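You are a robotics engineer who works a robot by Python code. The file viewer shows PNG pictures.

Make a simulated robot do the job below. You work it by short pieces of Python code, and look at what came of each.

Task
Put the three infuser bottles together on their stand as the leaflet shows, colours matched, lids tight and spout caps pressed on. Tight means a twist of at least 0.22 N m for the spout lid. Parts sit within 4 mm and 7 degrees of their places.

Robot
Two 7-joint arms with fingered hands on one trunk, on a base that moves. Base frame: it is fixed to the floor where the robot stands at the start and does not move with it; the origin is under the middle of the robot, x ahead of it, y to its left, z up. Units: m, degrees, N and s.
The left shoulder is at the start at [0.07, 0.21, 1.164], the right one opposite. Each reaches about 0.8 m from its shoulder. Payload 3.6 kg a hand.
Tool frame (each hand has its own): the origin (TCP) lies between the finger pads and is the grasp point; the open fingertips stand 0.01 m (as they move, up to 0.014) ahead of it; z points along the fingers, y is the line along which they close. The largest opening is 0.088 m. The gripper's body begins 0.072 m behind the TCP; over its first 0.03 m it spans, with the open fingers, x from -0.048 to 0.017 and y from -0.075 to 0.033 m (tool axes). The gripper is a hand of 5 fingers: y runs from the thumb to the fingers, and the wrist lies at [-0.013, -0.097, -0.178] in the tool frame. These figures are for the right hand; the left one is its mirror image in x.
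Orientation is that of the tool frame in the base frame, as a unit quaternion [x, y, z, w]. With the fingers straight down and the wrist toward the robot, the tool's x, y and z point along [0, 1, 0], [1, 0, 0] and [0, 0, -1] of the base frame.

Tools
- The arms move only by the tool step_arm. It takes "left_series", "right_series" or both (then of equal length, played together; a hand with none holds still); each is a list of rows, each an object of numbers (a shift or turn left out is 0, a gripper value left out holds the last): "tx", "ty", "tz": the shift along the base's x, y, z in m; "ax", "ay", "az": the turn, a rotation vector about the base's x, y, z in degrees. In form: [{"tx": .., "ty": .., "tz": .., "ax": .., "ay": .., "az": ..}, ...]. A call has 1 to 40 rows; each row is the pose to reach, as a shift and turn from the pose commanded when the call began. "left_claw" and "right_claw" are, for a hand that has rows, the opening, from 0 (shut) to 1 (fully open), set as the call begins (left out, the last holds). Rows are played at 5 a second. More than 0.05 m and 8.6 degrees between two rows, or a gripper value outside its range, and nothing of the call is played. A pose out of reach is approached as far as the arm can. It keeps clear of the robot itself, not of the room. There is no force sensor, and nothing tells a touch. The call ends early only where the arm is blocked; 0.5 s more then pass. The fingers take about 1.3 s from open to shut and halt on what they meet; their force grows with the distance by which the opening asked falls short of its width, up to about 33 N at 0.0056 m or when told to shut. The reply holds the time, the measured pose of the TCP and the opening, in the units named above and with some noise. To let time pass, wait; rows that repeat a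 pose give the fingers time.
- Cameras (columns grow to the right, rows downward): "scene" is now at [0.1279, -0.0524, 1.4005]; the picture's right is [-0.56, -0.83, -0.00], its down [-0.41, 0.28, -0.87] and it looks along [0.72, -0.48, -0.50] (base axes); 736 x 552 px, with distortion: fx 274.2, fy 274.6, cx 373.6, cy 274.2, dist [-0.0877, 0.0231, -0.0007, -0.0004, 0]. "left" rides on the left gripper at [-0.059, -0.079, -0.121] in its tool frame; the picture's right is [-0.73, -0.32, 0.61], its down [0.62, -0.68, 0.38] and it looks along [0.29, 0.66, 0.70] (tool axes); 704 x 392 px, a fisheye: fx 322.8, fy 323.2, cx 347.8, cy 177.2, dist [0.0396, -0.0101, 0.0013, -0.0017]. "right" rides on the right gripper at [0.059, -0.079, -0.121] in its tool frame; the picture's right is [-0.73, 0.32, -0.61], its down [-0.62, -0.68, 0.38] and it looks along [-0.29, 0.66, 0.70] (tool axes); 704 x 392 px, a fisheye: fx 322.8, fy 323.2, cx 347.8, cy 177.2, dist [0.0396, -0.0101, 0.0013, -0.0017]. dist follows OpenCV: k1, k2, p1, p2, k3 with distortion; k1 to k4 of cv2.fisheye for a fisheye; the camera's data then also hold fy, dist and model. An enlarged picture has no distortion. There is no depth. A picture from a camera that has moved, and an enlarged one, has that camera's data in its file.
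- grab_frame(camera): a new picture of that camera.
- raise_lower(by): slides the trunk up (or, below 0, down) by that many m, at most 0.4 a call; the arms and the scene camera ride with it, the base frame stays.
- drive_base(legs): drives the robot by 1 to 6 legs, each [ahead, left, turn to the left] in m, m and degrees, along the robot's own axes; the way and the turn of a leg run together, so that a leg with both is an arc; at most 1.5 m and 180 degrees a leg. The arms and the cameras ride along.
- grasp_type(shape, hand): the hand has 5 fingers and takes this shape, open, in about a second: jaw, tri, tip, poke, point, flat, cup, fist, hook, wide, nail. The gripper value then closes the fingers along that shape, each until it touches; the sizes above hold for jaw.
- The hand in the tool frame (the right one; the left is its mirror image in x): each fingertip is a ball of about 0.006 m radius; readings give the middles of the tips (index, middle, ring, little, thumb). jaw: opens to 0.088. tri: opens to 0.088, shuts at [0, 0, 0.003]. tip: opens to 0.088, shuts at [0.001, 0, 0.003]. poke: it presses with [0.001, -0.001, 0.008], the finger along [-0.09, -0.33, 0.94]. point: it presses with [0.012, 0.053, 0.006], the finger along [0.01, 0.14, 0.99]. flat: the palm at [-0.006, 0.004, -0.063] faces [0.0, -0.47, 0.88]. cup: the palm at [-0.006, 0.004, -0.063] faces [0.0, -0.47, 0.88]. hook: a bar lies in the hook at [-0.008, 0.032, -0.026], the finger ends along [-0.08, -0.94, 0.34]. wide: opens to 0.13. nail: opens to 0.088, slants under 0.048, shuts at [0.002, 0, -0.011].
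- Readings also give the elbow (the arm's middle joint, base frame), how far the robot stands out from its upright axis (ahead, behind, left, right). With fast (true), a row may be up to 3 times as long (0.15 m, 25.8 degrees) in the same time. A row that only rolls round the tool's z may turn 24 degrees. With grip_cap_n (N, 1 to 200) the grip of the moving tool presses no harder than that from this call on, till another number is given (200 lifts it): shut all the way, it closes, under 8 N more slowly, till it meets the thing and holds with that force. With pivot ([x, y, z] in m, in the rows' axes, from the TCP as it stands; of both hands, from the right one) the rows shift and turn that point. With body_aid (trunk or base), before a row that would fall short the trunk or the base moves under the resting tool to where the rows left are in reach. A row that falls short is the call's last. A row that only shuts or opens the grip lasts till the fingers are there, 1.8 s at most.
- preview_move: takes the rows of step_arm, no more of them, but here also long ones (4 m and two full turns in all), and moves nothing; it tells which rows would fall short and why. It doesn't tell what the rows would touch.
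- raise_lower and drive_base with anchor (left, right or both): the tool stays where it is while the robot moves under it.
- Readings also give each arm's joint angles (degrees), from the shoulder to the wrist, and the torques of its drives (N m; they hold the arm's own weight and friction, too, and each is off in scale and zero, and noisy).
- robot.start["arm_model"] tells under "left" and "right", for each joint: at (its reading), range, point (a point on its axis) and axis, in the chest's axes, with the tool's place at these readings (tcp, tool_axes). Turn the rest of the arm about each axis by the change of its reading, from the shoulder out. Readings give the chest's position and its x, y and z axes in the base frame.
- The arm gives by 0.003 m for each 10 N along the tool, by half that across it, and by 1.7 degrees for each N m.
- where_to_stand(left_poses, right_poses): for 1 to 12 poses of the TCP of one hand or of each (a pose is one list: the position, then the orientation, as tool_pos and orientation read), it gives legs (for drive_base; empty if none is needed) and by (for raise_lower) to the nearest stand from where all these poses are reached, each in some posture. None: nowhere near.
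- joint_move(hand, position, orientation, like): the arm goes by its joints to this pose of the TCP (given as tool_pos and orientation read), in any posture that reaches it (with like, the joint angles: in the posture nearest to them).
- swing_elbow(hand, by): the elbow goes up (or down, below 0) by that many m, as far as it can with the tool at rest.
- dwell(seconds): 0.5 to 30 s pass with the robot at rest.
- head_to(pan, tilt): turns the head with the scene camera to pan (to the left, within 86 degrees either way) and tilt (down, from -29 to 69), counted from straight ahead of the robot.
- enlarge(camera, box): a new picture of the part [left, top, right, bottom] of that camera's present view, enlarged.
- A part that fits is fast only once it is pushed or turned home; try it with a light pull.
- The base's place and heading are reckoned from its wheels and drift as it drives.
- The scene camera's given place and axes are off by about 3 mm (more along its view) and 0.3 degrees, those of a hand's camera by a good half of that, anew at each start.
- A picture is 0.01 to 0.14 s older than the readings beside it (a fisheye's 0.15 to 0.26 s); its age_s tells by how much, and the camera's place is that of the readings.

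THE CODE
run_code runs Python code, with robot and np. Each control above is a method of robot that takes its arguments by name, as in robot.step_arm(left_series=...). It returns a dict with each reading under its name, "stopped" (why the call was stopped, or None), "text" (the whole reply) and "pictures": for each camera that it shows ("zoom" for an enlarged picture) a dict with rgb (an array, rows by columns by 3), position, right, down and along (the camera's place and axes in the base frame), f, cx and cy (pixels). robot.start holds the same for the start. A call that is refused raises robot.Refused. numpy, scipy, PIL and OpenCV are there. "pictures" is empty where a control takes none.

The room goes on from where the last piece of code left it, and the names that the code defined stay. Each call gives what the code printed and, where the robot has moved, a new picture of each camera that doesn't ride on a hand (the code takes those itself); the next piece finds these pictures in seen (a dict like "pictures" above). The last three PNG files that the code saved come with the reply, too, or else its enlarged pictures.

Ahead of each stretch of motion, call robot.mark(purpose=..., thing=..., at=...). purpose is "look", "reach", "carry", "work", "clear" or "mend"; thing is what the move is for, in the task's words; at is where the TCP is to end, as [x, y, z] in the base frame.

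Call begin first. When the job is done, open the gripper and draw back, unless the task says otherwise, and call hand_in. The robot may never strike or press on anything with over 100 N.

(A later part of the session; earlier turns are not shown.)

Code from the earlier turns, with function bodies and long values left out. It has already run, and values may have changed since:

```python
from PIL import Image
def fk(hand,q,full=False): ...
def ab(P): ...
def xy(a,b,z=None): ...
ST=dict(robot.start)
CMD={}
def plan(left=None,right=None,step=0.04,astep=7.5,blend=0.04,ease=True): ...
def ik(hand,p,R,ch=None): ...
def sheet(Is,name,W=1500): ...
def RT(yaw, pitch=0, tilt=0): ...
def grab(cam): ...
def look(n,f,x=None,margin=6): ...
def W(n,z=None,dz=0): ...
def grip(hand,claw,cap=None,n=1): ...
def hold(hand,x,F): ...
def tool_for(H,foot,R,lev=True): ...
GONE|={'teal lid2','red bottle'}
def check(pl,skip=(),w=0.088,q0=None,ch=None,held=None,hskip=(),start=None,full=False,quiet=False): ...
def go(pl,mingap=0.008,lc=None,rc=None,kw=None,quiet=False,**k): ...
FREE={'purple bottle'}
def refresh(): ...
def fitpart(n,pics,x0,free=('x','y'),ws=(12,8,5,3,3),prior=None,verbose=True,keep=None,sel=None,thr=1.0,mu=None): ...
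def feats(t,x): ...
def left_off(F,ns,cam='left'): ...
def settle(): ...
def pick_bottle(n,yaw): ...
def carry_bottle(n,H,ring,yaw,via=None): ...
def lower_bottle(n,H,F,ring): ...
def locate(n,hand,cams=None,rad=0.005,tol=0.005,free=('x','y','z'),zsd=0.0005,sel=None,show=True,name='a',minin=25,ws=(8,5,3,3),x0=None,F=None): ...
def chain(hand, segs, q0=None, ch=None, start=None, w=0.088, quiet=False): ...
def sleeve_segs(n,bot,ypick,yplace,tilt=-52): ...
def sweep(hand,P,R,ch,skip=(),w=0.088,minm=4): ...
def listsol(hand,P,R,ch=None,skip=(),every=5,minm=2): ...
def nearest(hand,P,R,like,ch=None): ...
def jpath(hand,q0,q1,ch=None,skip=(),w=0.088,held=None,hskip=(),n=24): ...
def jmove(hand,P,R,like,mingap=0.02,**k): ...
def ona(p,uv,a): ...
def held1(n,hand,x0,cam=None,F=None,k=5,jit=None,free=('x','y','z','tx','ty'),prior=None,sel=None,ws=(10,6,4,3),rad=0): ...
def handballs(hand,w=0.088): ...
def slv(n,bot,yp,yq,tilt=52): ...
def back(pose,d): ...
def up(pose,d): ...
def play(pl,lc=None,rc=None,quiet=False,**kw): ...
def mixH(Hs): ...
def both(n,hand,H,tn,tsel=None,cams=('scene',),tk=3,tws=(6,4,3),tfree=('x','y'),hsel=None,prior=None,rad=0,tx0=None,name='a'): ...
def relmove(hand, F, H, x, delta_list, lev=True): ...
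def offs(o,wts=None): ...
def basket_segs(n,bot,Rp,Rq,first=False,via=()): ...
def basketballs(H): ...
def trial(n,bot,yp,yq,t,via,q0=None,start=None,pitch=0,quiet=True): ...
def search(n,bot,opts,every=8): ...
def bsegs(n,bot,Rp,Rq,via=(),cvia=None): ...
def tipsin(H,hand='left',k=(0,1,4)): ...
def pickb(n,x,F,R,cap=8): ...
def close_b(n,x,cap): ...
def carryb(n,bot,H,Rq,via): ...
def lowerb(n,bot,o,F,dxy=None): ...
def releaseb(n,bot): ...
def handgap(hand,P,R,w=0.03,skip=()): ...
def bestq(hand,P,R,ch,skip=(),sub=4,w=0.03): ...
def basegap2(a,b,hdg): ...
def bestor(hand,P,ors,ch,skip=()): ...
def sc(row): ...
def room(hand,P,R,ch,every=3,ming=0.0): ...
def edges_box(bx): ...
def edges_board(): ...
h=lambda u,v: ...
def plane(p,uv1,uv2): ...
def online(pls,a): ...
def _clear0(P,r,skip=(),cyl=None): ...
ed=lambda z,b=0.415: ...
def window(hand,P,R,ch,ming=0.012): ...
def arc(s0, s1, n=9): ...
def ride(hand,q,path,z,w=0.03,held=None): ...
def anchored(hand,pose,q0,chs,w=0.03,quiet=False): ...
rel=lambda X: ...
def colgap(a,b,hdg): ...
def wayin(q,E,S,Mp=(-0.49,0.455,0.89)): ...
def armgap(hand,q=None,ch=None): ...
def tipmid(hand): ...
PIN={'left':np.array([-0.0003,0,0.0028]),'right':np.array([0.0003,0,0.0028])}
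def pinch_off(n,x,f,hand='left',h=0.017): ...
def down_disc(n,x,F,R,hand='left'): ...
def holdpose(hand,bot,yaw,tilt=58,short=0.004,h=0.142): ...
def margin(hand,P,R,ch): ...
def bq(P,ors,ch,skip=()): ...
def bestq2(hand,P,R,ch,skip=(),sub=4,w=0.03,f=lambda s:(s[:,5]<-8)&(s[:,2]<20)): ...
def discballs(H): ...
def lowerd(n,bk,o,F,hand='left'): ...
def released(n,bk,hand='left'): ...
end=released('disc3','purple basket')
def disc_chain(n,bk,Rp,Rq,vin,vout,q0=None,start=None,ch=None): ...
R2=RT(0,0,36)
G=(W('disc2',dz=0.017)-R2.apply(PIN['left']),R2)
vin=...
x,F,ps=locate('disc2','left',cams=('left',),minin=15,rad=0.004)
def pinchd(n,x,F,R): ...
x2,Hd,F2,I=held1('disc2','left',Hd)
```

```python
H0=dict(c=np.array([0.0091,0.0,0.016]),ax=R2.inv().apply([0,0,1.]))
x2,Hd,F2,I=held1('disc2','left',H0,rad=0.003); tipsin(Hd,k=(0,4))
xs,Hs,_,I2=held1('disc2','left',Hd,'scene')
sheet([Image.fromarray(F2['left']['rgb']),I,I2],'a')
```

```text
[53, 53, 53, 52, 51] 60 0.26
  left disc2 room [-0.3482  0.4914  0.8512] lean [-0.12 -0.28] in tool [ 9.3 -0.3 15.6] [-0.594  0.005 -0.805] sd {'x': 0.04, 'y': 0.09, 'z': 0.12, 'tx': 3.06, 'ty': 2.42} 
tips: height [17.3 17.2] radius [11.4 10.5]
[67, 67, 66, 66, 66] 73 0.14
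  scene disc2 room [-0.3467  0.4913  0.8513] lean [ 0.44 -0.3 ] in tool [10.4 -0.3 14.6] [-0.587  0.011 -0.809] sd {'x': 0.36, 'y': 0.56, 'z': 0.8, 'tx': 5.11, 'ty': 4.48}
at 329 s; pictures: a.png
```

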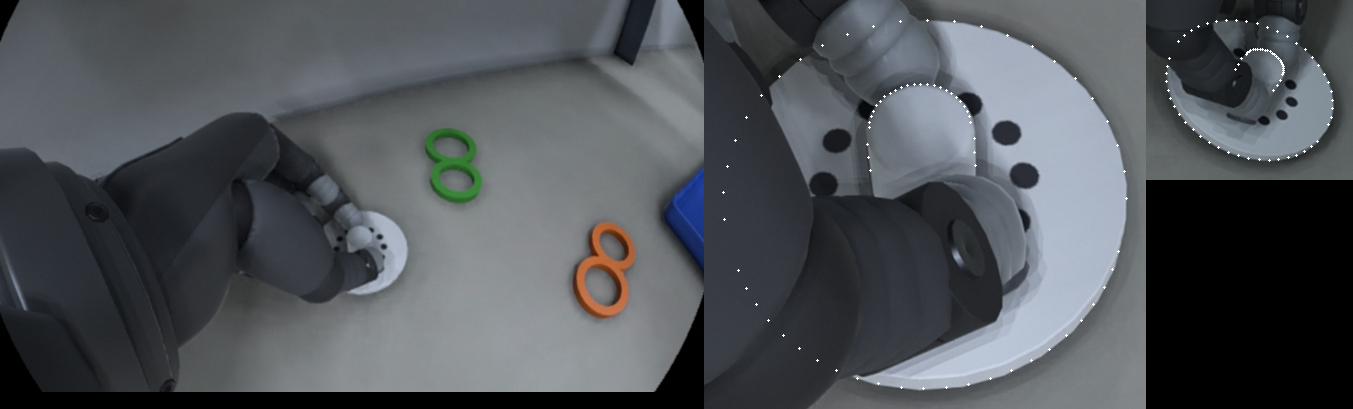

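```python
grip('left',0.0,cap=5)
x2,Hd,F2,I=held1('disc2','left',Hd); h,r=tipsin(Hd,k=(0,4)); assert r.sum()<0.0225
GONE.add('disc2'); FREE.add('disc2'); refresh(); hb=discballs(Hd); cur=CMD['left']
top=tool_for(Hd,W('teal basket',dz=0.1187+0.009),RT(32,0,36))
robot.mark(purpose='carry',thing='strainer disc',at=[float(v) for v in top[0]-[0,0,0.015]])
vout=[up(cur,0.018),(xy(-0.345,0.46,0.892),R2),(xy(-0.335,0.40,0.92),R2),(xy(-0.31,0.35,1.0),R2),(xy(-0.25,0.325,1.115),RT(-8,0,36)),(xy(-0.05,0.28,1.15),RT(10,0,36)),up(top,0.022),top]
go(plan(left=vout,blend=0.018),mingap=0.007,w=0.01,held={'left':hb},hskip=('table',))
settle()
o,F=both('disc2','left',Hd,'teal basket',tfree=('x','y','z'))
```

```text
t 329.9 width 0.0156 tips [[-0.0012, 0.0099, 0.0025], [0.0075, -0.0026, -0.0484], [0.0209, -0.0045, -0.0536], [0.031, -0.0062, -0.0574], [-0.0012, -0.0106, 0.0024]] torq [14.92, -0.1, 3.89, 5.73, 0.15, 0.64, -0.02] None
[47, 46, 46, 46, 32] 60 0.33
  left disc2 room [-0.3483  0.4919  0.8511] lean [-0.12 -0.19] in tool [ 9.4  0.2 15.8] [-0.593  0.004 -0.805] sd {'x': 0.04, 'y': 0.1, 'z': 0.14, 'tx': 3.04, 'ty': 2.82} 
tips: height [17. 17.] radius [ 9.7 10.9]
left rows 21 gap 18 mm table/thumb row 0 | margin 10 j6 row 18 | miss 0.0001 | end q [-30, 51, 54, 107, 84, -69, 24] elbow [ 0.07 -0.16  1.13] | held gap 9 teal basket row 20
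t 335.6 stopped=None
 left p [ 0.8459 -0.5292  1.1012] err(mm) [0.  1.7 0.5] aerr [ 0.3 -0.2  0.1] w 0.0095 q [54, 115, -78, 108, 138, -22, 0] elb [ 0.59 -0.22  1.35]
 right p [ 0.1074 -1.1003  1.2809] err(mm) [ 0.2  1.  -0.3] aerr [-0.1  0.1  0. ] w 0.0875 q [49, 115, -27, 119, 106, -67, 17] elb [-0.18 -0.85  1.38]
NOTE ["left joints allow a turn about the tool's z of: [80.0, -130.0]"]
[45, 45, 45, 45, 44] 56 0.38
  left disc2 room [0.1438 0.2241 1.0822] lean [ 2.99 -2.11] in tool [ 9.5 -0.9 16.7] [-0.598  0.065 -0.799] sd {'x': 0.08, 'y': 0.09, 'z': 0.16, 'tx': 3.18, 'ty': 2.83} 
[30, 30, 12] 40 0.38
    teal basket [0.1433 0.2258 0.9552] sd {'x': 0.05, 'y': 0.08, 'z': 0.24} part minus target (a,b,z mm) [  0.5  -1.7 127. ]
[56, 55, 55, 55, 55] 66 0.18
  scene disc2 room [0.1446 0.2237 1.0813] lean [ 2.77 -1.89] in tool [10.8 -0.8 16.9] [-0.597  0.06  -0.8  ] sd {'x': 0.84, 'y': 0.13, 'z': 0.62, 'tx': 3.29, 'ty': 3.74} 
[58, 58, 58] 71 0.15
    teal basket [0.1451 0.2251 0.955 ] sd {'x': 0.4, 'y': 0.07, 'z': 0.32} part minus target (a,b,z mm) [ -0.5  -1.4 126.3]
at 336 s; pictures: scene, a.png
```

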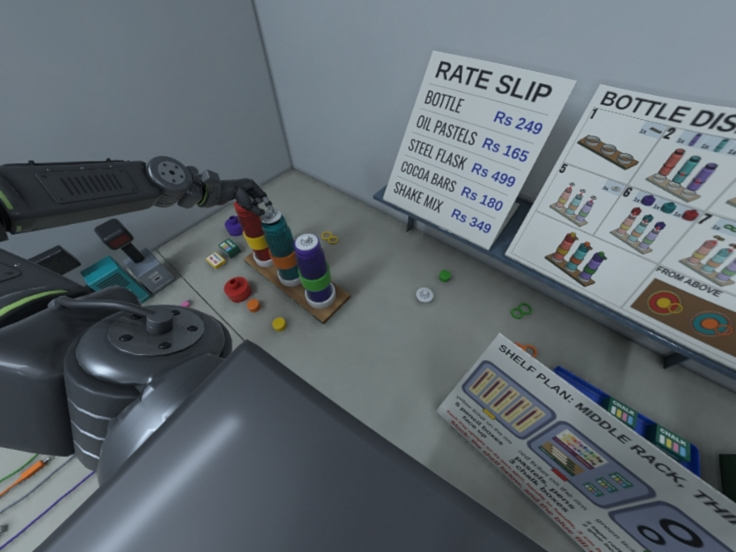

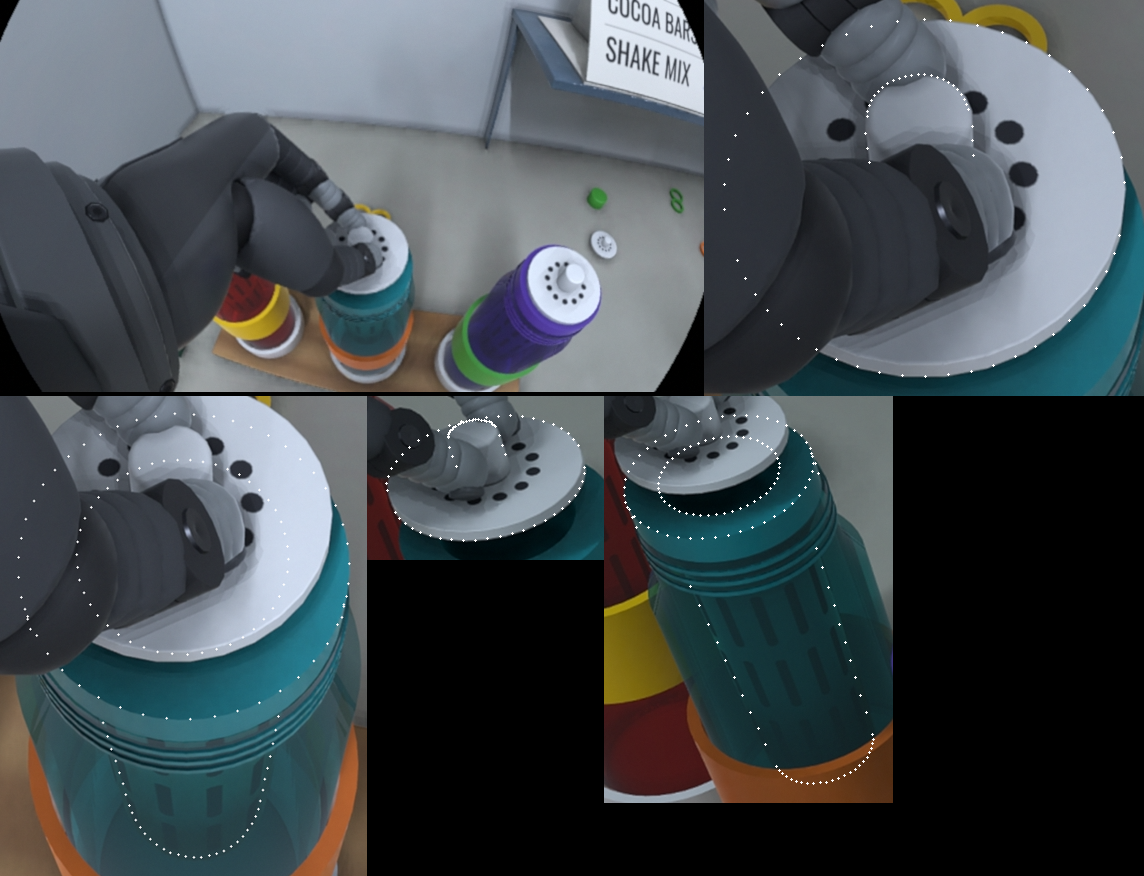

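```python
o,F=lowerd('disc2','teal basket',o,F)
```

```text
shift [   0.8437   -1.3085 -126.684 ]
left rows 4 gap 14 mm teal bottle neck/thumb row 3 | margin 24 j5 row 3 | miss 0.0000 | end q [60, 114, -85, 108, 140, -18, -6] elbow [ 0.11 -0.18  1.34]
t 337.3 stopped=None
 left p [ 0.8465 -0.5321  1.0888] err(mm) [ 0.8 -0.5  1.1] aerr [ 0.2 -0.1 -0.1] w 0.0103 q [60, 114, -85, 108, 140, -19, -6] elb [ 0.59 -0.22  1.34]
 right p [ 0.1075 -1.1003  1.2809] err(mm) [ 0.3  1.  -0.3] aerr [0. 0. 0.] w 0.0875 q [49, 115, -27, 119, 106, -67, 17] elb [-0.18 -0.85  1.38]
NOTE ["left joints allow a turn about the tool's z of: [80.0, -140.0]"]
[45, 44, 44, 44, 43] 56 0.28
  left disc2 room [0.1421 0.2269 1.0707] lean [-0.7   0.53] in tool [ 9.5 -0.7 16.8] [-0.597  0.046 -0.801] sd {'x': 0.08, 'y': 0.09, 'z': 0.14, 'tx': 3.05, 'ty': 2.67} 
[12, 10, 9] 20 0.85
    teal basket [0.1437 0.2255 0.9549] sd {'x': 0.1, 'y': 0.12, 'z': 0.28} part minus target (a,b,z mm) [ -1.6   1.5 115.8]
[59, 58, 58, 58, 58] 67 0.19
  scene disc2 room [0.1443 0.2271 1.0687] lean [-0.83  0.86] in tool [12.2  0.5 17.4] [-0.593  0.042 -0.804] sd {'x': 0.83, 'y': 0.12, 'z': 0.62, 'tx': 3.5, 'ty': 4.36} 
[39, 39, 26] 55 0.4
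    teal basket [0.1448 0.2271 0.955 ] sd {'x': 0.4, 'y': 0.07, 'z': 0.32} part minus target (a,b,z mm) [ -0.5  -0.  113.7]
at 338 s; pictures: scene, a.png
```

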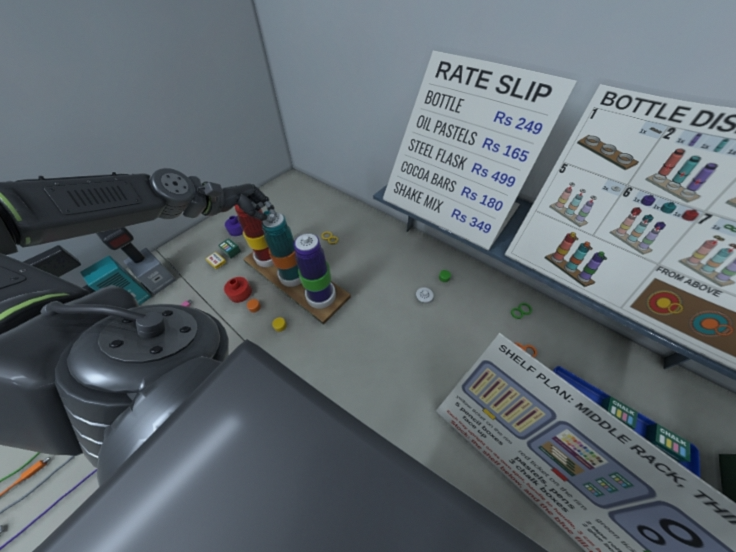

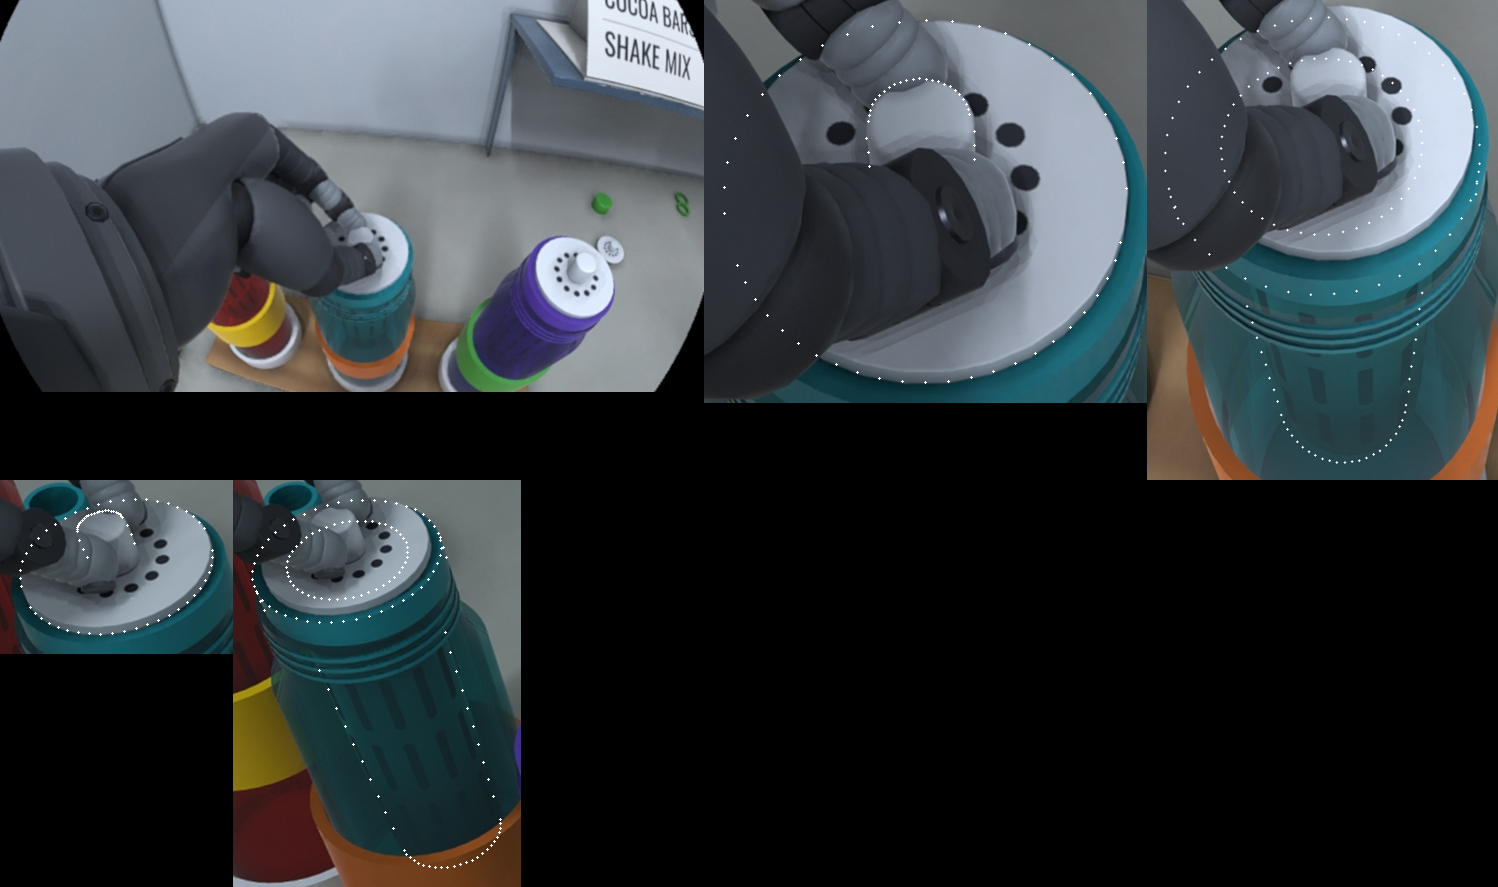

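```python
end=released('disc2','teal basket')
def neighbours(hand,dq=7,q=None,ch=None):
    q=np.array(ST[hand+'_joint angles'] if q is None else q,float); pp,RR,P,A=fk(hand,q,True); J=np.vstack([np.cross(A,pp-P).T,A.T]); n=np.linalg.svd(J)[2][-1]
    E=lambda q:fk(hand,q,True)[2][3]; s=np.linalg.norm(E(q+n)-E(q)); k=min(dq*2,0.02/max(s,1e-6))
    return [q,q+k*n,q-k*n]
def robust(pl,**k):
    out=[]
    for hd in pl:
        for q in neighbours(hd):
            c=check({hd:pl[hd]},q0={hd:q},start={hd:CMD[hd]},quiet=True,**k); out.append(c); print('   %s gap %.0f margin %.0f miss %.3f end'%(hd,c['gap']*1000,c['margin'],c['miss']),np.round(c[hd]).astype(int).tolist())
    return min(c['gap'] for c in out)
for y,t in((-5,5),(10,10)):
    R1=RT(y,0,t); print(y,t)
    vin=[up(end,0.028),(xy(0.02,0.27,1.135),RT(15,0,25)),(xy(-0.13,0.32,1.10),R1),(xy(-0.18,0.35,0.98),R1),(xy(-0.188,0.40,0.91),R1)]
    disc_chain('disc1','red basket',R1,RT(30,0,t),vin,[(xy(-0.188,0.395,0.915),R1),(xy(-0.18,0.35,0.98),R1),(xy(-0.13,0.32,1.11),R1),(xy(0.05,0.29,1.15),RT(12,0,t))])
    robust(plan(left=vin,blend=0.02),w=0.034)
```

```text
t 339.6 width 0.0326 tips [[-0.0014, 0.021, 0.003], [0.0064, -0.0039, -0.0401], [0.0212, -0.0062, -0.047], [0.0305, -0.0071, -0.0534], [-0.0001, -0.0221, 0.0021]] torq [0.89, 6.99, 6.58, -1.14, 0.2, 0.34, -0.01] None
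[20, 19, 13, 9, 7] 30 0.54
  left disc2 room [0.1423 0.2259 1.07  ] lean [0.45 4.27] in tool [10.4 -1.4 17. ] [-0.541  0.037 -0.84 ] sd {'x': 0.13, 'y': 0.14, 'z': 0.22, 'tx': 3.43, 'ty': 5.01} 
[10, 10, 9] 21 1.44
    teal basket [0.1435 0.2265 0.9547] sd {'x': 0.1, 'y': 0.12, 'z': 0.26} part minus target (a,b,z mm) [ -1.2  -0.6 115.3]
[70, 70, 70, 70, 39] 72 0.11
  scene disc2 room [0.1438 0.2263 1.0684] lean [0.32 0.07] in tool [12.3 -0.4 17.7] [-0.596  0.065 -0.8  ] sd {'x': 0.82, 'y': 0.11, 'z': 0.62, 'tx': 2.9, 'ty': 3.68} 
[45, 44, 43] 55 0.25
    teal basket [0.1449 0.227  0.955 ] sd {'x': 0.4, 'y': 0.07, 'z': 0.32} part minus target (a,b,z mm) [ -1.   -0.7 113.4]
-5 5
  reach    left rows 16 gap 11 mm disc2/thumb row 0 | margin 0 j1 row 12 | miss 0.0816 | end q [-66, 147, 22, 109, 11, -21, 130] elbow [0.01 0.16 1.37]
       arm (88, 'purple basket', np.str_('fore'))
  down     left rows 1 gap 34 mm shelf/palm row 0 | margin 0 j1 row 0 | miss 0.0963 | end q [-66, 147, 20, 109, 8, -21, 133] elbow [0.01 0.16 1.37]
       arm (85, 'purple basket', np.str_('fore'))
  carry    left rows 19 gap 19 mm red basket/thumb row 18 | margin 0 j1 row 0 | miss 0.0869 | end q [15, 116, -46, 93, 115, -25, 10] elbow [ 0.11 -0.11  1.4 ] | held gap 9 red basket row 18
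       arm (87, 'shelf', np.str_('fore'))
   left gap 11 margin 0 miss 0.063 end [-66, 145, 24, 110, 16, -23, 124]
   left gap 7 margin 6 miss 0.000 end [39, 42, -58, 100, 32, -58, 45]
   left gap 11 margin 0 miss 0.067 end [-66, 147, 18, 108, 160, 19, -21]
10 10
  reach    left rows 16 gap 11 mm disc2/thumb row 0 | margin 0 j2 row 7 | miss 0.0908 | end q [-66, 147, 16, 108, 164, 22, -10] elbow [0.01 0.16 1.37]
       arm (91, 'shelf', np.str_('fore'))
  down     left rows 1 gap 43 mm shelf/palm row 0 | margin 0 j1 row 0 | miss 0.1037 | end q [-66, 147, 15, 109, 164, 22, -10] elbow [0.01 0.16 1.37]
       arm (58, 'purple basket', np.str_('fore'))
  carry    left rows 19 gap 19 mm red basket/thumb row 18 | margin 0 j1 row 0 | miss 0.0955 | end q [1, 121, -45, 90, 158, -20, -23] elbow [ 0.1  -0.08  1.43] | held gap 9 red basket row 18
       arm (62, 'purple basket', np.str_('fore'))
   left gap 11 margin 0 miss 0.074 end [-66, 147, 16, 109, 161, 23, -8]
   left gap 11 margin 2 miss 0.000 end [38, 42, -59, 102, 25, -62, 65]
   left gap 11 margin 0 miss 0.073 end [-66, 147, 16, 109, 164, 23, -10]
at 340 s; pictures: scene, a.png
```

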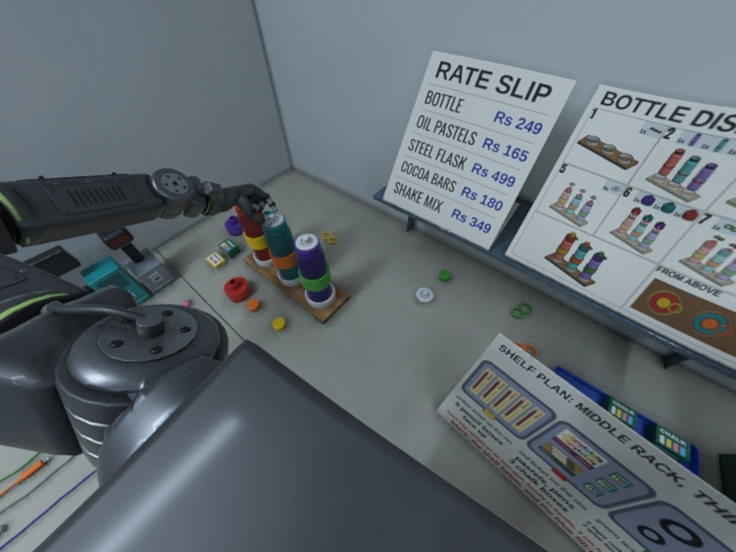

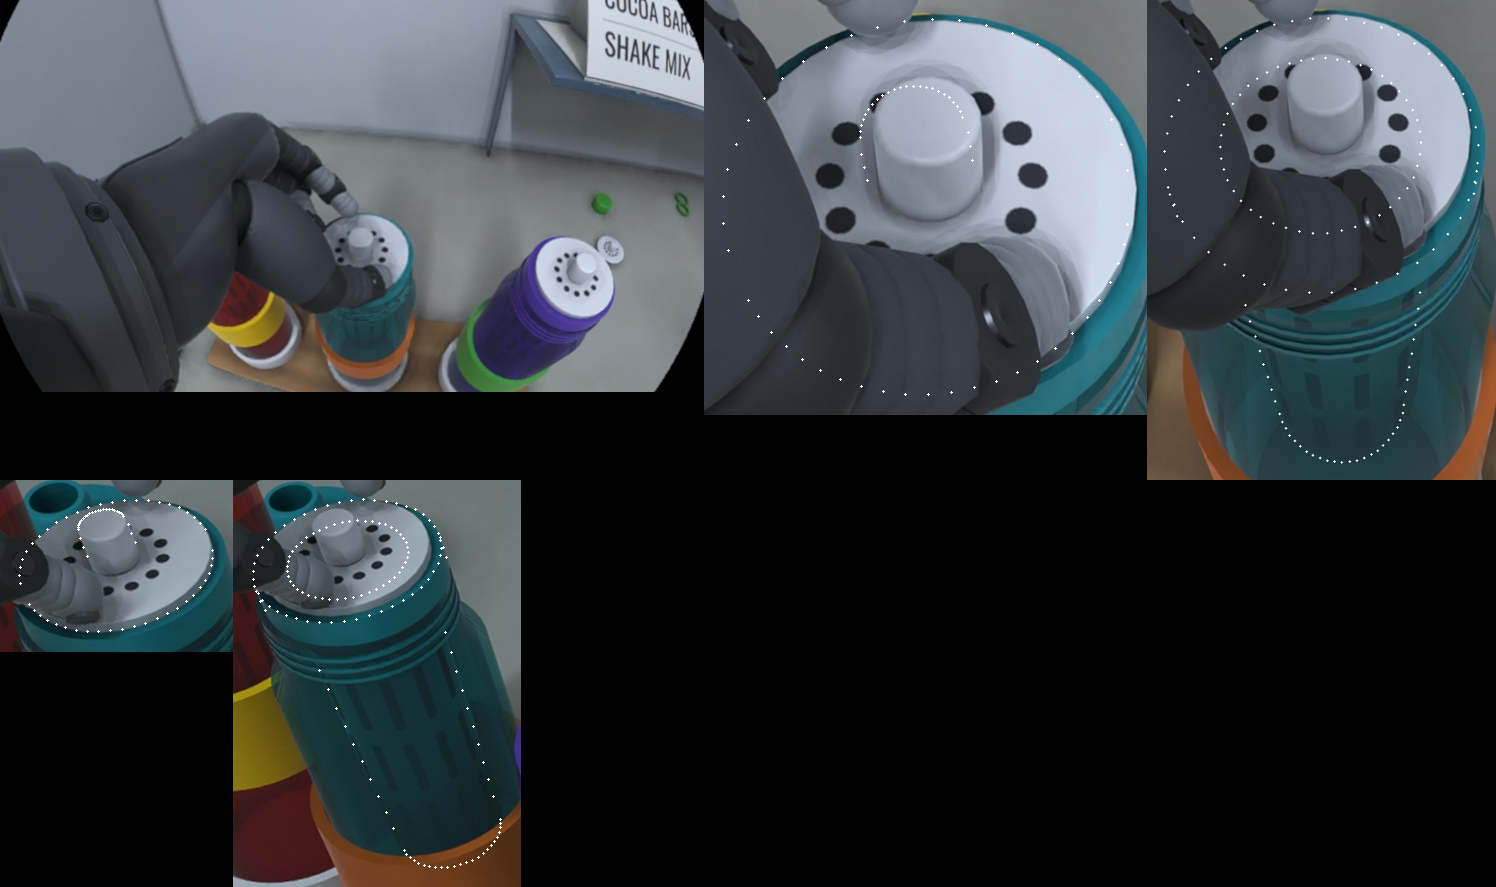

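```python
R1=RT(0,0,5); c=check(plan(left=[up(end,0.03)]),w=0.034)
A=(xy(-0.175,0.345,1.01),R1); sol,d=ik('left',*A); sol=sol[(sol[:,7]>12)&(sol[:,5]<0)&(sol[:,2]<-50)&(sol[:,2]>-125)]
vin=[(xy(-0.186,0.39,0.925),R1)]; vout=[(xy(-0.188,0.395,0.915),R1),(xy(-0.18,0.35,0.99),R1),(xy(-0.13,0.32,1.11),R1),(xy(0.05,0.29,1.15),RT(12,0,5))]
for s in sol[::3]:
    print(np.round(s[:8]).astype(int).tolist(),np.round(ab(s[8:]),2),end=' '); jpath('left',c['left'],s[:7],w=0.034)
    disc_chain('disc1','red basket',R1,RT(30,0,5),vin,vout,q0={'left':s[:7]},start=A)
```

```text
left rows 1 gap 13 mm disc2 knob/thumb row 0 | margin 25 j5 row 0 | miss 0.0000 | end q [57, 116, -78, 109, 139, -21, -1] elbow [ 0.1  -0.19  1.35]
[58, 58, -73, 123, 40, -68, 65, 13] [0.08 0.07 1.19] joint path gap -19 purple bottle neck/thumb at 0.26; tool a -0.17..0.15 b 0.22..0.35 z 0.99..1.12
  reach    left rows 5 gap -0 mm purple basket/fore row 4 | margin 14 j6 row 0 | miss 0.0001 | end q [51, 43, -78, 96, 30, -52, 62] elbow [0.03 0.1  1.14]
       arm (0, 'purple basket', np.str_('fore'))
  down     left rows 1 gap -4 mm purple basket/fore row 0 | margin 30 j6 row 0 | miss 0.0000 | end q [49, 42, -78, 93, 29, -50, 63] elbow [0.03 0.1  1.13]
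       arm (-4, 'purple basket', np.str_('fore'))
  carry    left rows 19 gap -2 mm purple basket/fore row 0 | margin 9 j6 row 6 | miss 0.0001 | end q [65, 105, -73, 93, 90, -45, 17] elbow [ 0.12 -0.14  1.32] | held gap 9 red basket row 18
       arm (1, 'purple basket', np.str_('fore'))
[73, 59, -90, 123, 41, -62, 72, 19] [0.09 0.08 1.23] joint path gap -21 purple bottle neck/thumb at 0.26; tool a -0.17..0.15 b 0.22..0.35 z 0.99..1.12
  reach    left rows 5 gap 13 mm disc3/fore row 4 | margin 19 j6 row 0 | miss 0.0001 | end q [62, 44, -94, 96, 31, -48, 72] elbow [0.03 0.12 1.17]
       arm (13, 'disc3', np.str_('fore'))
  down     left rows 1 gap 4 mm disc3/fore row 0 | margin 34 j6 row 0 | miss 0.0000 | end q [61, 42, -94, 93, 29, -46, 73] elbow [0.03 0.12 1.16]
       arm (4, 'disc3', np.str_('fore'))
  carry    left rows 19 gap 9 mm disc3/fore row 0 | margin 14 j4 row 7 | miss 0.0001 | end q [85, 104, -88, 93, 86, -50, 17] elbow [ 0.12 -0.14  1.29] | held gap 9 red basket row 18
       arm (15, 'disc3', np.str_('fore'))
[87, 58, -107, 123, 41, -57, 79, 21] [0.09 0.09 1.27] joint path gap -24 purple bottle neck/thumb at 0.26; tool a -0.17..0.15 b 0.22..0.35 z 0.99..1.12
  reach    left rows 5 gap 15 mm disc1 knob/thumb row 4 | margin 22 j4 row 0 | miss 0.0001 | end q [73, 42, -109, 96, 32, -43, 83] elbow [0.03 0.14 1.21]
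       arm (32, 'disc3 knob', np.str_('fore'))
  down     left rows 1 gap 10 mm table/thumb row 0 | margin 38 j3 row 0 | miss 0.0000 | end q [71, 41, -109, 93, 29, -42, 84] elbow [0.03 0.15 1.2 ]
       arm (23, 'disc3 knob', np.str_('fore'))
  carry    left rows 19 gap 19 mm red basket/thumb row 18 | margin 14 j4 row 7 | miss 0.0001 | end q [106, 104, -103, 93, 81, -56, 16] elbow [ 0.12 -0.14  1.27] | held gap 9 red basket row 18
       arm (33, 'disc3 knob', np.str_('fore'))
[100, 55, -122, 123, 41, -52, 86, 21] [0.08 0.1  1.31] joint path gap -19 purple basket/thumb at 0.26; tool a -0.17..0.15 b 0.22..0.35 z 0.99..1.12
  reach    left rows 5 gap 15 mm disc1 knob/thumb row 4 | margin 22 j4 row 0 | miss 0.0001 | end q [82, 39, -122, 96, 31, -39, 92] elbow [0.02 0.16 1.24]
       arm (52, 'disc3', np.str_('fore'))
  down     left rows 1 gap 10 mm table/thumb row 0 | margin 26 j3 row 0 | miss 0.0000 | end q [79, 38, -121, 93, 28, -38, 94] elbow [0.02 0.16 1.22]
       arm (42, 'disc3', np.str_('fore'))
  carry    left rows 19 gap 19 mm red basket/thumb row 18 | margin 14 j6 row 14 | miss 0.0001 | end q [127, 106, -117, 93, 76, -62, 15] elbow [ 0.12 -0.14  1.24] | held gap 9 red basket row 18
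       arm (52, 'disc3', np.str_('fore'))
at 340 s; pictures: none, as the robot has not moved
```

```python
c=check(plan(left=[up(end,0.045)]),w=0.034)
for A in((xy(-0.13,0.325,1.12),R1),(xy(-0.10,0.32,1.15),R1)):
  sol,d=ik('left',*A); sol=sol[(sol[:,7]>10)&(sol[:,5]<0)&(sol[:,2]<-100)&(sol[:,2]>-130)]
  vin=[(xy(-0.18,0.35,0.99),R1),(xy(-0.186,0.39,0.925),R1)]
  for s in sol[::2]:
    print(np.round(s[:8]).astype(int).tolist(),np.round(ab(s[8:]),2),end=' '); g=jpath('left',c['left'],s[:7],w=0.034)
    if g>0.015: disc_chain('disc1','red basket',R1,RT(30,0,5),vin,vout,q0={'left':s[:7]},start=A)
```

```text
left rows 2 gap 12 mm disc2 knob/thumb row 0 | margin 25 j5 row 0 | miss 0.0000 | end q [55, 117, -75, 110, 138, -22, 1] elbow [ 0.1  -0.19  1.36]
[106, 70, -105, 130, 64, -62, 64, 14] [0.11 0.03 1.31] joint path gap -0 disc3 knob/thumb at 0.26; tool a -0.13..0.15 b 0.22..0.32 z 1.08..1.13
[119, 68, -121, 130, 64, -57, 66, 14] [0.11 0.03 1.34] joint path gap 2 disc3 knob/thumb at 0.26; tool a -0.13..0.15 b 0.22..0.33 z 1.08..1.13
[113, 75, -107, 128, 71, -63, 55, 16] [0.12 0.   1.32] joint path gap 10 disc3 knob/thumb at 0.26; tool a -0.10..0.15 b 0.22..0.32 z 1.10..1.15
[130, 73, -126, 128, 73, -58, 57, 16] [0.12 0.   1.35] joint path gap 7 disc3 knob/thumb at 0.26; tool a -0.10..0.15 b 0.22..0.32 z 1.10..1.15
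at 340 s; pictures: none, as the robot has not moved
```

```python
for lift in(0.045,0.07):
  c=check(plan(left=[up(end,lift)]),w=0.034)
  for A in((xy(-0.10,0.32,1.15),R1),(xy(-0.02,0.30,1.16),R1)):
    sol,d=ik('left',*A); sol=sol[(sol[:,7]>10)&(sol[:,5]<0)&(sol[:,2]<-108)&(sol[:,2]>-128)]
    for s in sol[::2]:
        print(ab(A[0]),np.round(s[:8]).astype(int).tolist(),np.round(ab(s[8:]),2),end=' '); g=jpath('left',c['left'],s[:7],w=0.034)
        if g>0.02: disc_chain('disc1','red basket',R1,RT(30,0,5),[(xy(-0.14,0.33,1.10),R1)]+vin,vout,q0={'left':s[:7]},start=A)
```

```text
left rows 2 gap 12 mm disc2 knob/thumb row 0 | margin 25 j5 row 0 | miss 0.0000 | end q [55, 117, -75, 110, 138, -22, 1] elbow [ 0.1  -0.19  1.36]
[-0.1   0.32  1.15] [122, 74, -118, 128, 72, -60, 56, 16] [0.12 0.   1.33] joint path gap 8 disc3 knob/thumb at 0.26; tool a -0.10..0.15 b 0.22..0.32 z 1.10..1.15
[-0.02  0.3   1.16] [129, 87, -120, 124, 80, -63, 36, 18] [ 0.13 -0.06  1.3 ] joint path gap 13 disc3 knob/thumb at 0.39; tool a -0.02..0.15 b 0.22..0.30 z 1.11..1.16
left rows 3 gap 12 mm disc2 knob/thumb row 0 | margin 25 j5 row 0 | miss 0.0001 | end q [54, 119, -71, 110, 138, -25, 4] elbow [ 0.1  -0.19  1.37]
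[-0.1   0.32  1.15] [122, 74, -118, 128, 72, -60, 56, 16] [0.12 0.   1.33] joint path gap 20 disc3 knob/thumb at 0.30; tool a -0.10..0.15 b 0.22..0.32 z 1.11..1.16
  reach    left rows 9 gap 15 mm disc1 knob/thumb row 8 | margin 15 j4 row 1 | miss 0.0001 | end q [82, 39, -121, 96, 31, -39, 92] elbow [0.02 0.16 1.24]
       arm (51, 'disc3', np.str_('fore'))
  down     left rows 1 gap 10 mm table/thumb row 0 | margin 26 j3 row 0 | miss 0.0000 | end q [79, 38, -121, 93, 28, -38, 93] elbow [0.02 0.16 1.22]
       arm (42, 'disc3', np.str_('fore'))
  carry    left rows 19 gap 19 mm red basket/thumb row 18 | margin 14 j6 row 14 | miss 0.0001 | end q [127, 106, -117, 93, 76, -62, 15] elbow [ 0.12 -0.14  1.24] | held gap 9 red basket row 18
       arm (52, 'disc3', np.str_('fore'))
[-0.02  0.3   1.16] [129, 87, -120, 124, 80, -63, 36, 18] [ 0.13 -0.06  1.3 ] joint path gap 23 disc3 knob/thumb at 0.43; tool a -0.02..0.15 b 0.22..0.30 z 1.12..1.16
  reach    left rows 11 gap 15 mm disc1 knob/thumb row 10 | margin 15 j4 row 3 | miss 0.0001 | end q [83, 38, -124, 96, 30, -39, 94] elbow [0.02 0.16 1.24]
       arm (55, 'disc3', np.str_('fore'))
  down     left rows 1 gap 10 mm table/thumb row 0 | margin 24 j3 row 0 | miss 0.0000 | end q [81, 37, -123, 93, 28, -37, 96] elbow [0.01 0.17 1.23]
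       arm (45, 'disc3', np.str_('fore'))
  carry    left rows 19 gap 19 mm red basket/thumb row 18 | margin 12 j6 row 14 | miss 0.0001 | end q [131, 107, -120, 93, 75, -63, 14] elbow [ 0.12 -0.14  1.23] | held gap 9 red basket row 18
       arm (56, 'disc3', np.str_('fore'))
at 340 s; pictures: none, as the robot has not moved
```

```python
G=(W('disc1',dz=0.017)-R1.apply(PIN['left']),R1)
go(plan(left=[up(end,0.08)]),w=0.034)
robot.mark(purpose='reach',thing='strainer disc',at=[float(v) for v in G[0]])
jmove('left',xy(-0.10,0.32,1.15),R1,[122,74,-118,128,72,-60,56],w=0.034)
pl=plan(left=[(xy(-0.14,0.33,1.10),R1)]+vin+[up(G,0.018)],blend=0.02); assert robust(pl,w=0.034)>0.01
go(pl,mingap=0.01,w=0.034); print(armgap('left'))
settle()
x,F,ps=locate('disc1','left',cams=('left',),minin=15,rad=0.004); pinch_off('disc1',x,F['left'])
```

```text
left rows 3 gap 13 mm disc2 knob/thumb row 0 | margin 25 j5 row 0 | miss 0.0000 | end q [53, 120, -69, 110, 138, -26, 5] elbow [ 0.09 -0.19  1.37]
t 340.9 stopped=None
 left p [ 0.8466 -0.5286  1.1701] err(mm) [0.9 3.  2.4] aerr [ 0.3 -0.  -0.1] w 0.0329 q [53, 120, -69, 110, 139, -27, 4] elb [ 0.57 -0.21  1.38]
 right p [ 0.1074 -1.1003  1.2809] err(mm) [ 0.2  1.  -0.3] aerr [-0.1  0.1  0. ] w 0.0875 q [49, 115, -27, 119, 106, -67, 17] elb [-0.18 -0.85  1.38]
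NOTE ["left joints allow a turn about the tool's z of: [80.0, -130.0]"]
joint path gap 25 disc3 knob/thumb at 0.30; tool a -0.10..0.15 b 0.22..0.32 z 1.11..1.17
t 343.3 stopped=None
 left p [ 0.6932 -0.7464  1.151 ] err(mm) [-0.5 -0.3  1. ] aerr [0.3 0.1 0. ] w 0.0329 q [124, 74, -120, 129, 72, -60, 56] elb [ 0.7  -0.36  1.34]
 right p [ 0.1074 -1.1007  1.2808] err(mm) [ 0.2  0.6 -0.4] aerr [0. 0. 0.] w 0.0875 q [48, 116, -27, 119, 106, -66, 17] elb [-0.18 -0.85  1.39]
   left gap 15 margin 15 miss 0.000 end [83, 39, -122, 96, 30, -39, 93]
   left gap 15 margin 15 miss 0.000 end [86, 37, -127, 96, 29, -37, 98]
   left gap 15 margin 15 miss 0.000 end [78, 41, -116, 96, 31, -41, 88]
left rows 9 gap 15 mm disc1 knob/thumb row 8 | margin 15 j4 row 1 | miss 0.0001 | end q [83, 39, -122, 96, 30, -39, 93] elbow [0.02 0.16 1.24]
t 346.3 stopped=None
 left p [ 0.6682 -0.8696  0.8866] err(mm) [-1.2  0.1 -1. ] aerr [ 0.   0.  -0.2] w 0.0332 q [81, 40, -122, 96, 29, -39, 93] elb [ 0.71 -0.54  1.24]
 right p [ 0.1075 -1.1008  1.2805] err(mm) [ 0.3  0.5 -0.7] aerr [0. 0. 0.] w 0.0875 q [49, 116, -28, 120, 106, -66, 17] elb [-0.18 -0.85  1.39]
NOTE ["left joints allow a turn about the tool's z of: [120.0, -120.0]"]
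(52, 'disc3', np.str_('fore'))
disc1 at [-0.1895  0.4095  0.8498] off map (mm) [-0.6  0.  -0. ] in tool axes [ 1.8  0.5 37.2] in 58/69 med 0.36 
pinch to target: along y 0.5, across 0.9, up -17.5 mm
at 347 s; pictures: scene, a.png
```

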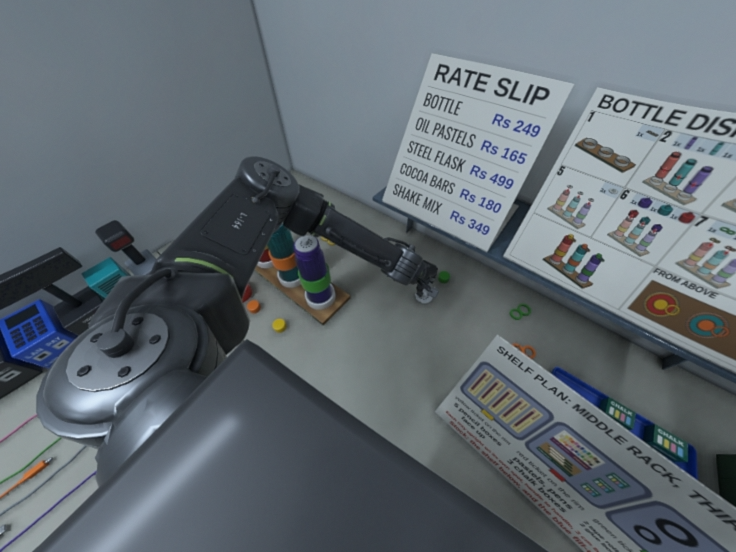

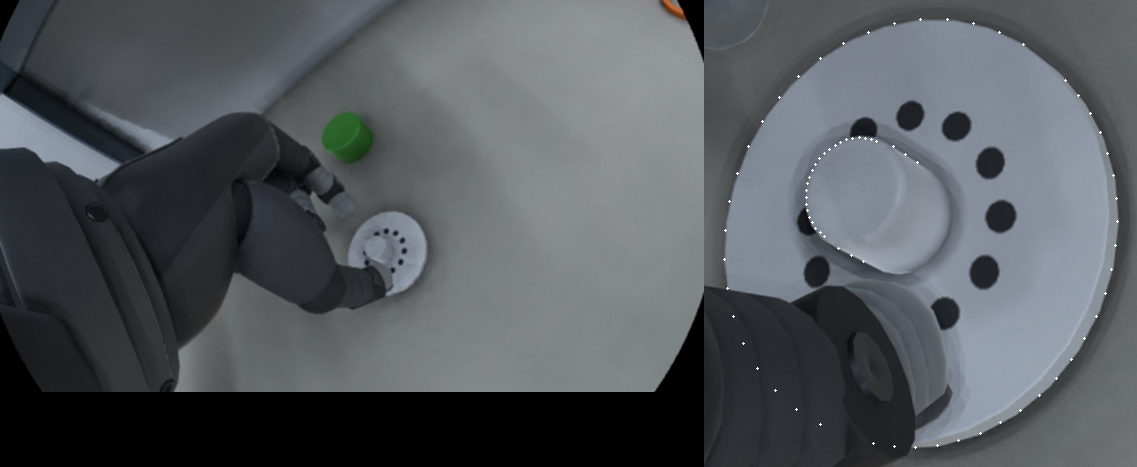

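```python
def shut(hand,cap,want):
    # shut and wait till the fingertips are in
    grip(hand,0.0,cap=cap,n=2)
    for i in range(3):
        T=np.array(ST[hand+'_fingertips'])
        if T[0,1]-T[4,1]<want: break
        settle()
    print('tip distance %.1f'%((T[0,1]-T[4,1])*1000))
def pinchd(n,x,F,R):
    x,F,d=down_disc(n,x,F,R); e=R.apply([0,1,0.]); assert abs(d@np.cross(e,[0,0,1.]))<0.0015 and -0.0022<d[2]<0.0012 and abs(d@e)<0.003,'correct first'
    shut('left',5,0.0215); H0=hold('left',x,F); H0['c'][1]=0
    x2,H,F2,I=held1(n,'left',H0,rad=0.003); tipsin(H,k=(0,4))
    sheet([Image.fromarray(F2['left']['rgb']),I,Image.fromarray(look(n,grab('scene'),margin=12)['rgb'])],'a'); return H
Hd=pinchd('disc1',x,F,R1)
```

```text
left rows 3 gap 11 mm table/thumb row 2 | margin 25 j3 row 0 | miss 0.0000 | end q [79, 38, -121, 93, 27, -38, 94] elbow [0.01 0.16 1.23]
t 347.7 stopped=None
 left p [ 0.6678 -0.8713  0.8708] err(mm) [-1.1 -0.7  0.7] aerr [ 0.1 -0.  -0.2] w 0.0332 q [78, 38, -121, 93, 27, -38, 94] elb [ 0.7  -0.55  1.23]
 right p [ 0.1075 -1.1008  1.2805] err(mm) [ 0.3  0.5 -0.7] aerr [0. 0. 0.] w 0.0875 q [49, 116, -28, 120, 106, -66, 17] elb [-0.18 -0.85  1.39]
NOTE ["left joints allow a turn about the tool's z of: [120.0, -120.0]"]
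disc1 at [-0.1903  0.4093  0.8503] off map (mm) [-0.7 -0.3  0.4] in tool axes [ 2.2 -0.8 20.1] in 47/60 med 0.46 
pinch to target: along y -0.8, across -1.0, up -0.4 mm
t 350.3 width 0.0107 tips [[-0.0011, 0.0084, 0.0032], [0.0068, -0.0036, -0.0448], [0.0211, -0.0062, -0.0504], [0.0315, -0.0076, -0.0557], [-0.0003, -0.0124, 0.0021]] torq [15.27, 0.58, 5.93, 0.54, -0.34, -0.01, 0.0] None
tip distance 20.8
[58, 58, 58, 58, 18] 61 0.27
  left disc1 room [-0.1904  0.4094  0.851 ] lean [0.98 0.28] in tool [ 1.9 -1.2 19. ] [-0.068  0.005 -0.998] sd {'x': 0.07, 'y': 0.05, 'z': 0.1, 'tx': 2.69, 'ty': 2.86} 
tips: height [16. 17.] radius [ 9.7 11.4]
at 350 s; pictures: scene, a.png
```

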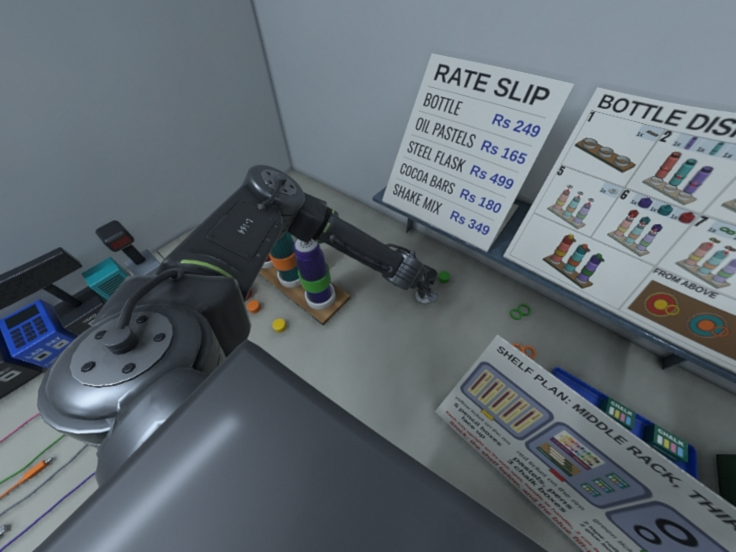

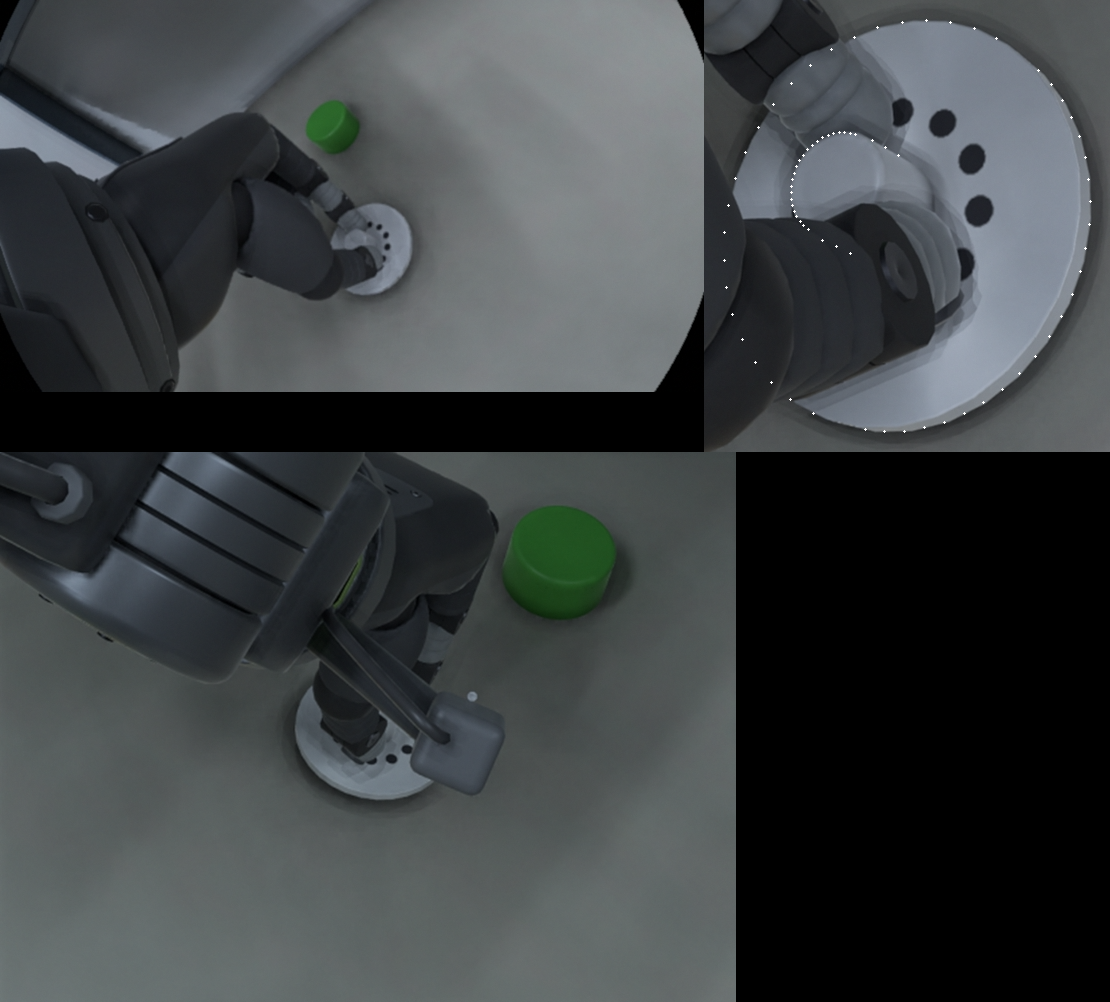

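```python
GONE.add('disc1'); FREE.add('disc1'); refresh(); hb=discballs(Hd); cur=CMD['left']
top=tool_for(Hd,W('red basket',dz=0.1187+0.009),RT(35,0,5))
robot.mark(purpose='carry',thing='strainer disc',at=[float(v) for v in top[0]-[0,0,0.015]])
pl=plan(left=[up(cur,0.02),(xy(-0.188,0.395,0.915),R1),(xy(-0.18,0.35,0.99),R1),(xy(-0.13,0.325,1.105),R1),(xy(0.05,0.295,1.135),RT(12,0,5)),(xy(0.2,0.26,1.13),RT(28,0,5)),up(top,0.018),top],blend=0.018)
assert robust(pl,w=0.01)>0.01
go(pl,mingap=0.007,w=0.01,held={'left':hb},hskip=('table',))
settle()
o,F=both('disc1','left',Hd,'red basket',tfree=('x','y','z'))
```

```text
left gap 19 margin 14 miss 0.000 end [124, 106, -117, 95, 71, -61, 23]
   left gap 19 margin 10 miss 0.000 end [140, 109, -126, 95, 67, -66, 21]
   left gap 19 margin 14 miss 0.000 end [111, 105, -108, 95, 74, -57, 25]
left rows 19 gap 19 mm red basket/thumb row 18 | margin 14 j4 row 7 | miss 0.0001 | end q [124, 106, -117, 95, 71, -61, 23] elbow [ 0.12 -0.14  1.25] | held gap 9 red basket row 18
t 355.4 stopped=None
 left p [ 0.9403 -0.4727  1.1019] err(mm) [-1.2 -3.2  0.3] aerr [-0.  0.  0.] w 0.0076 q [123, 106, -115, 96, 71, -62, 24] elb [ 0.62 -0.24  1.24]
 right p [ 0.1084 -1.1001  1.2814] err(mm) [1.2 1.2 0.2] aerr [-0.1  0.1  0. ] w 0.0875 q [48, 115, -27, 119, 106, -67, 17] elb [-0.18 -0.85  1.38]
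NOTE ["left joints allow a turn about the tool's z of: [70.0, -40.0]"]
[52, 51, 51, 24, 19] 62 0.38
  left disc1 room [0.2553 0.2252 1.0822] lean [0.45 0.28] in tool [ 2.9 -0.9 19.6] [-0.061  0.008 -0.998] sd {'x': 0.09, 'y': 0.05, 'z': 0.11, 'tx': 2.78, 'ty': 3.55} 
[18, 17, 13] 32 0.71
    red basket [0.2589 0.225  0.9547] sd {'x': 0.11, 'y': 0.05, 'z': 0.28} part minus target (a,b,z mm) [ -3.6   0.2 127.5]
[55, 54, 54, 54, 54] 62 0.16
  scene disc1 room [0.2586 0.2253 1.0805] lean [0.13 0.05] in tool [ 5.7  1.  21.1] [-0.067  0.004 -0.998] sd {'x': 1.1, 'y': 0.24, 'z': 0.68, 'tx': 3.76, 'ty': 3.32} 
[68, 68, 68] 76 0.24
    red basket [0.2599 0.2262 0.9549] sd {'x': 0.47, 'y': 0.11, 'z': 0.32} part minus target (a,b,z mm) [ -1.3  -0.9 125.7]
at 356 s; pictures: scene, a.png
```

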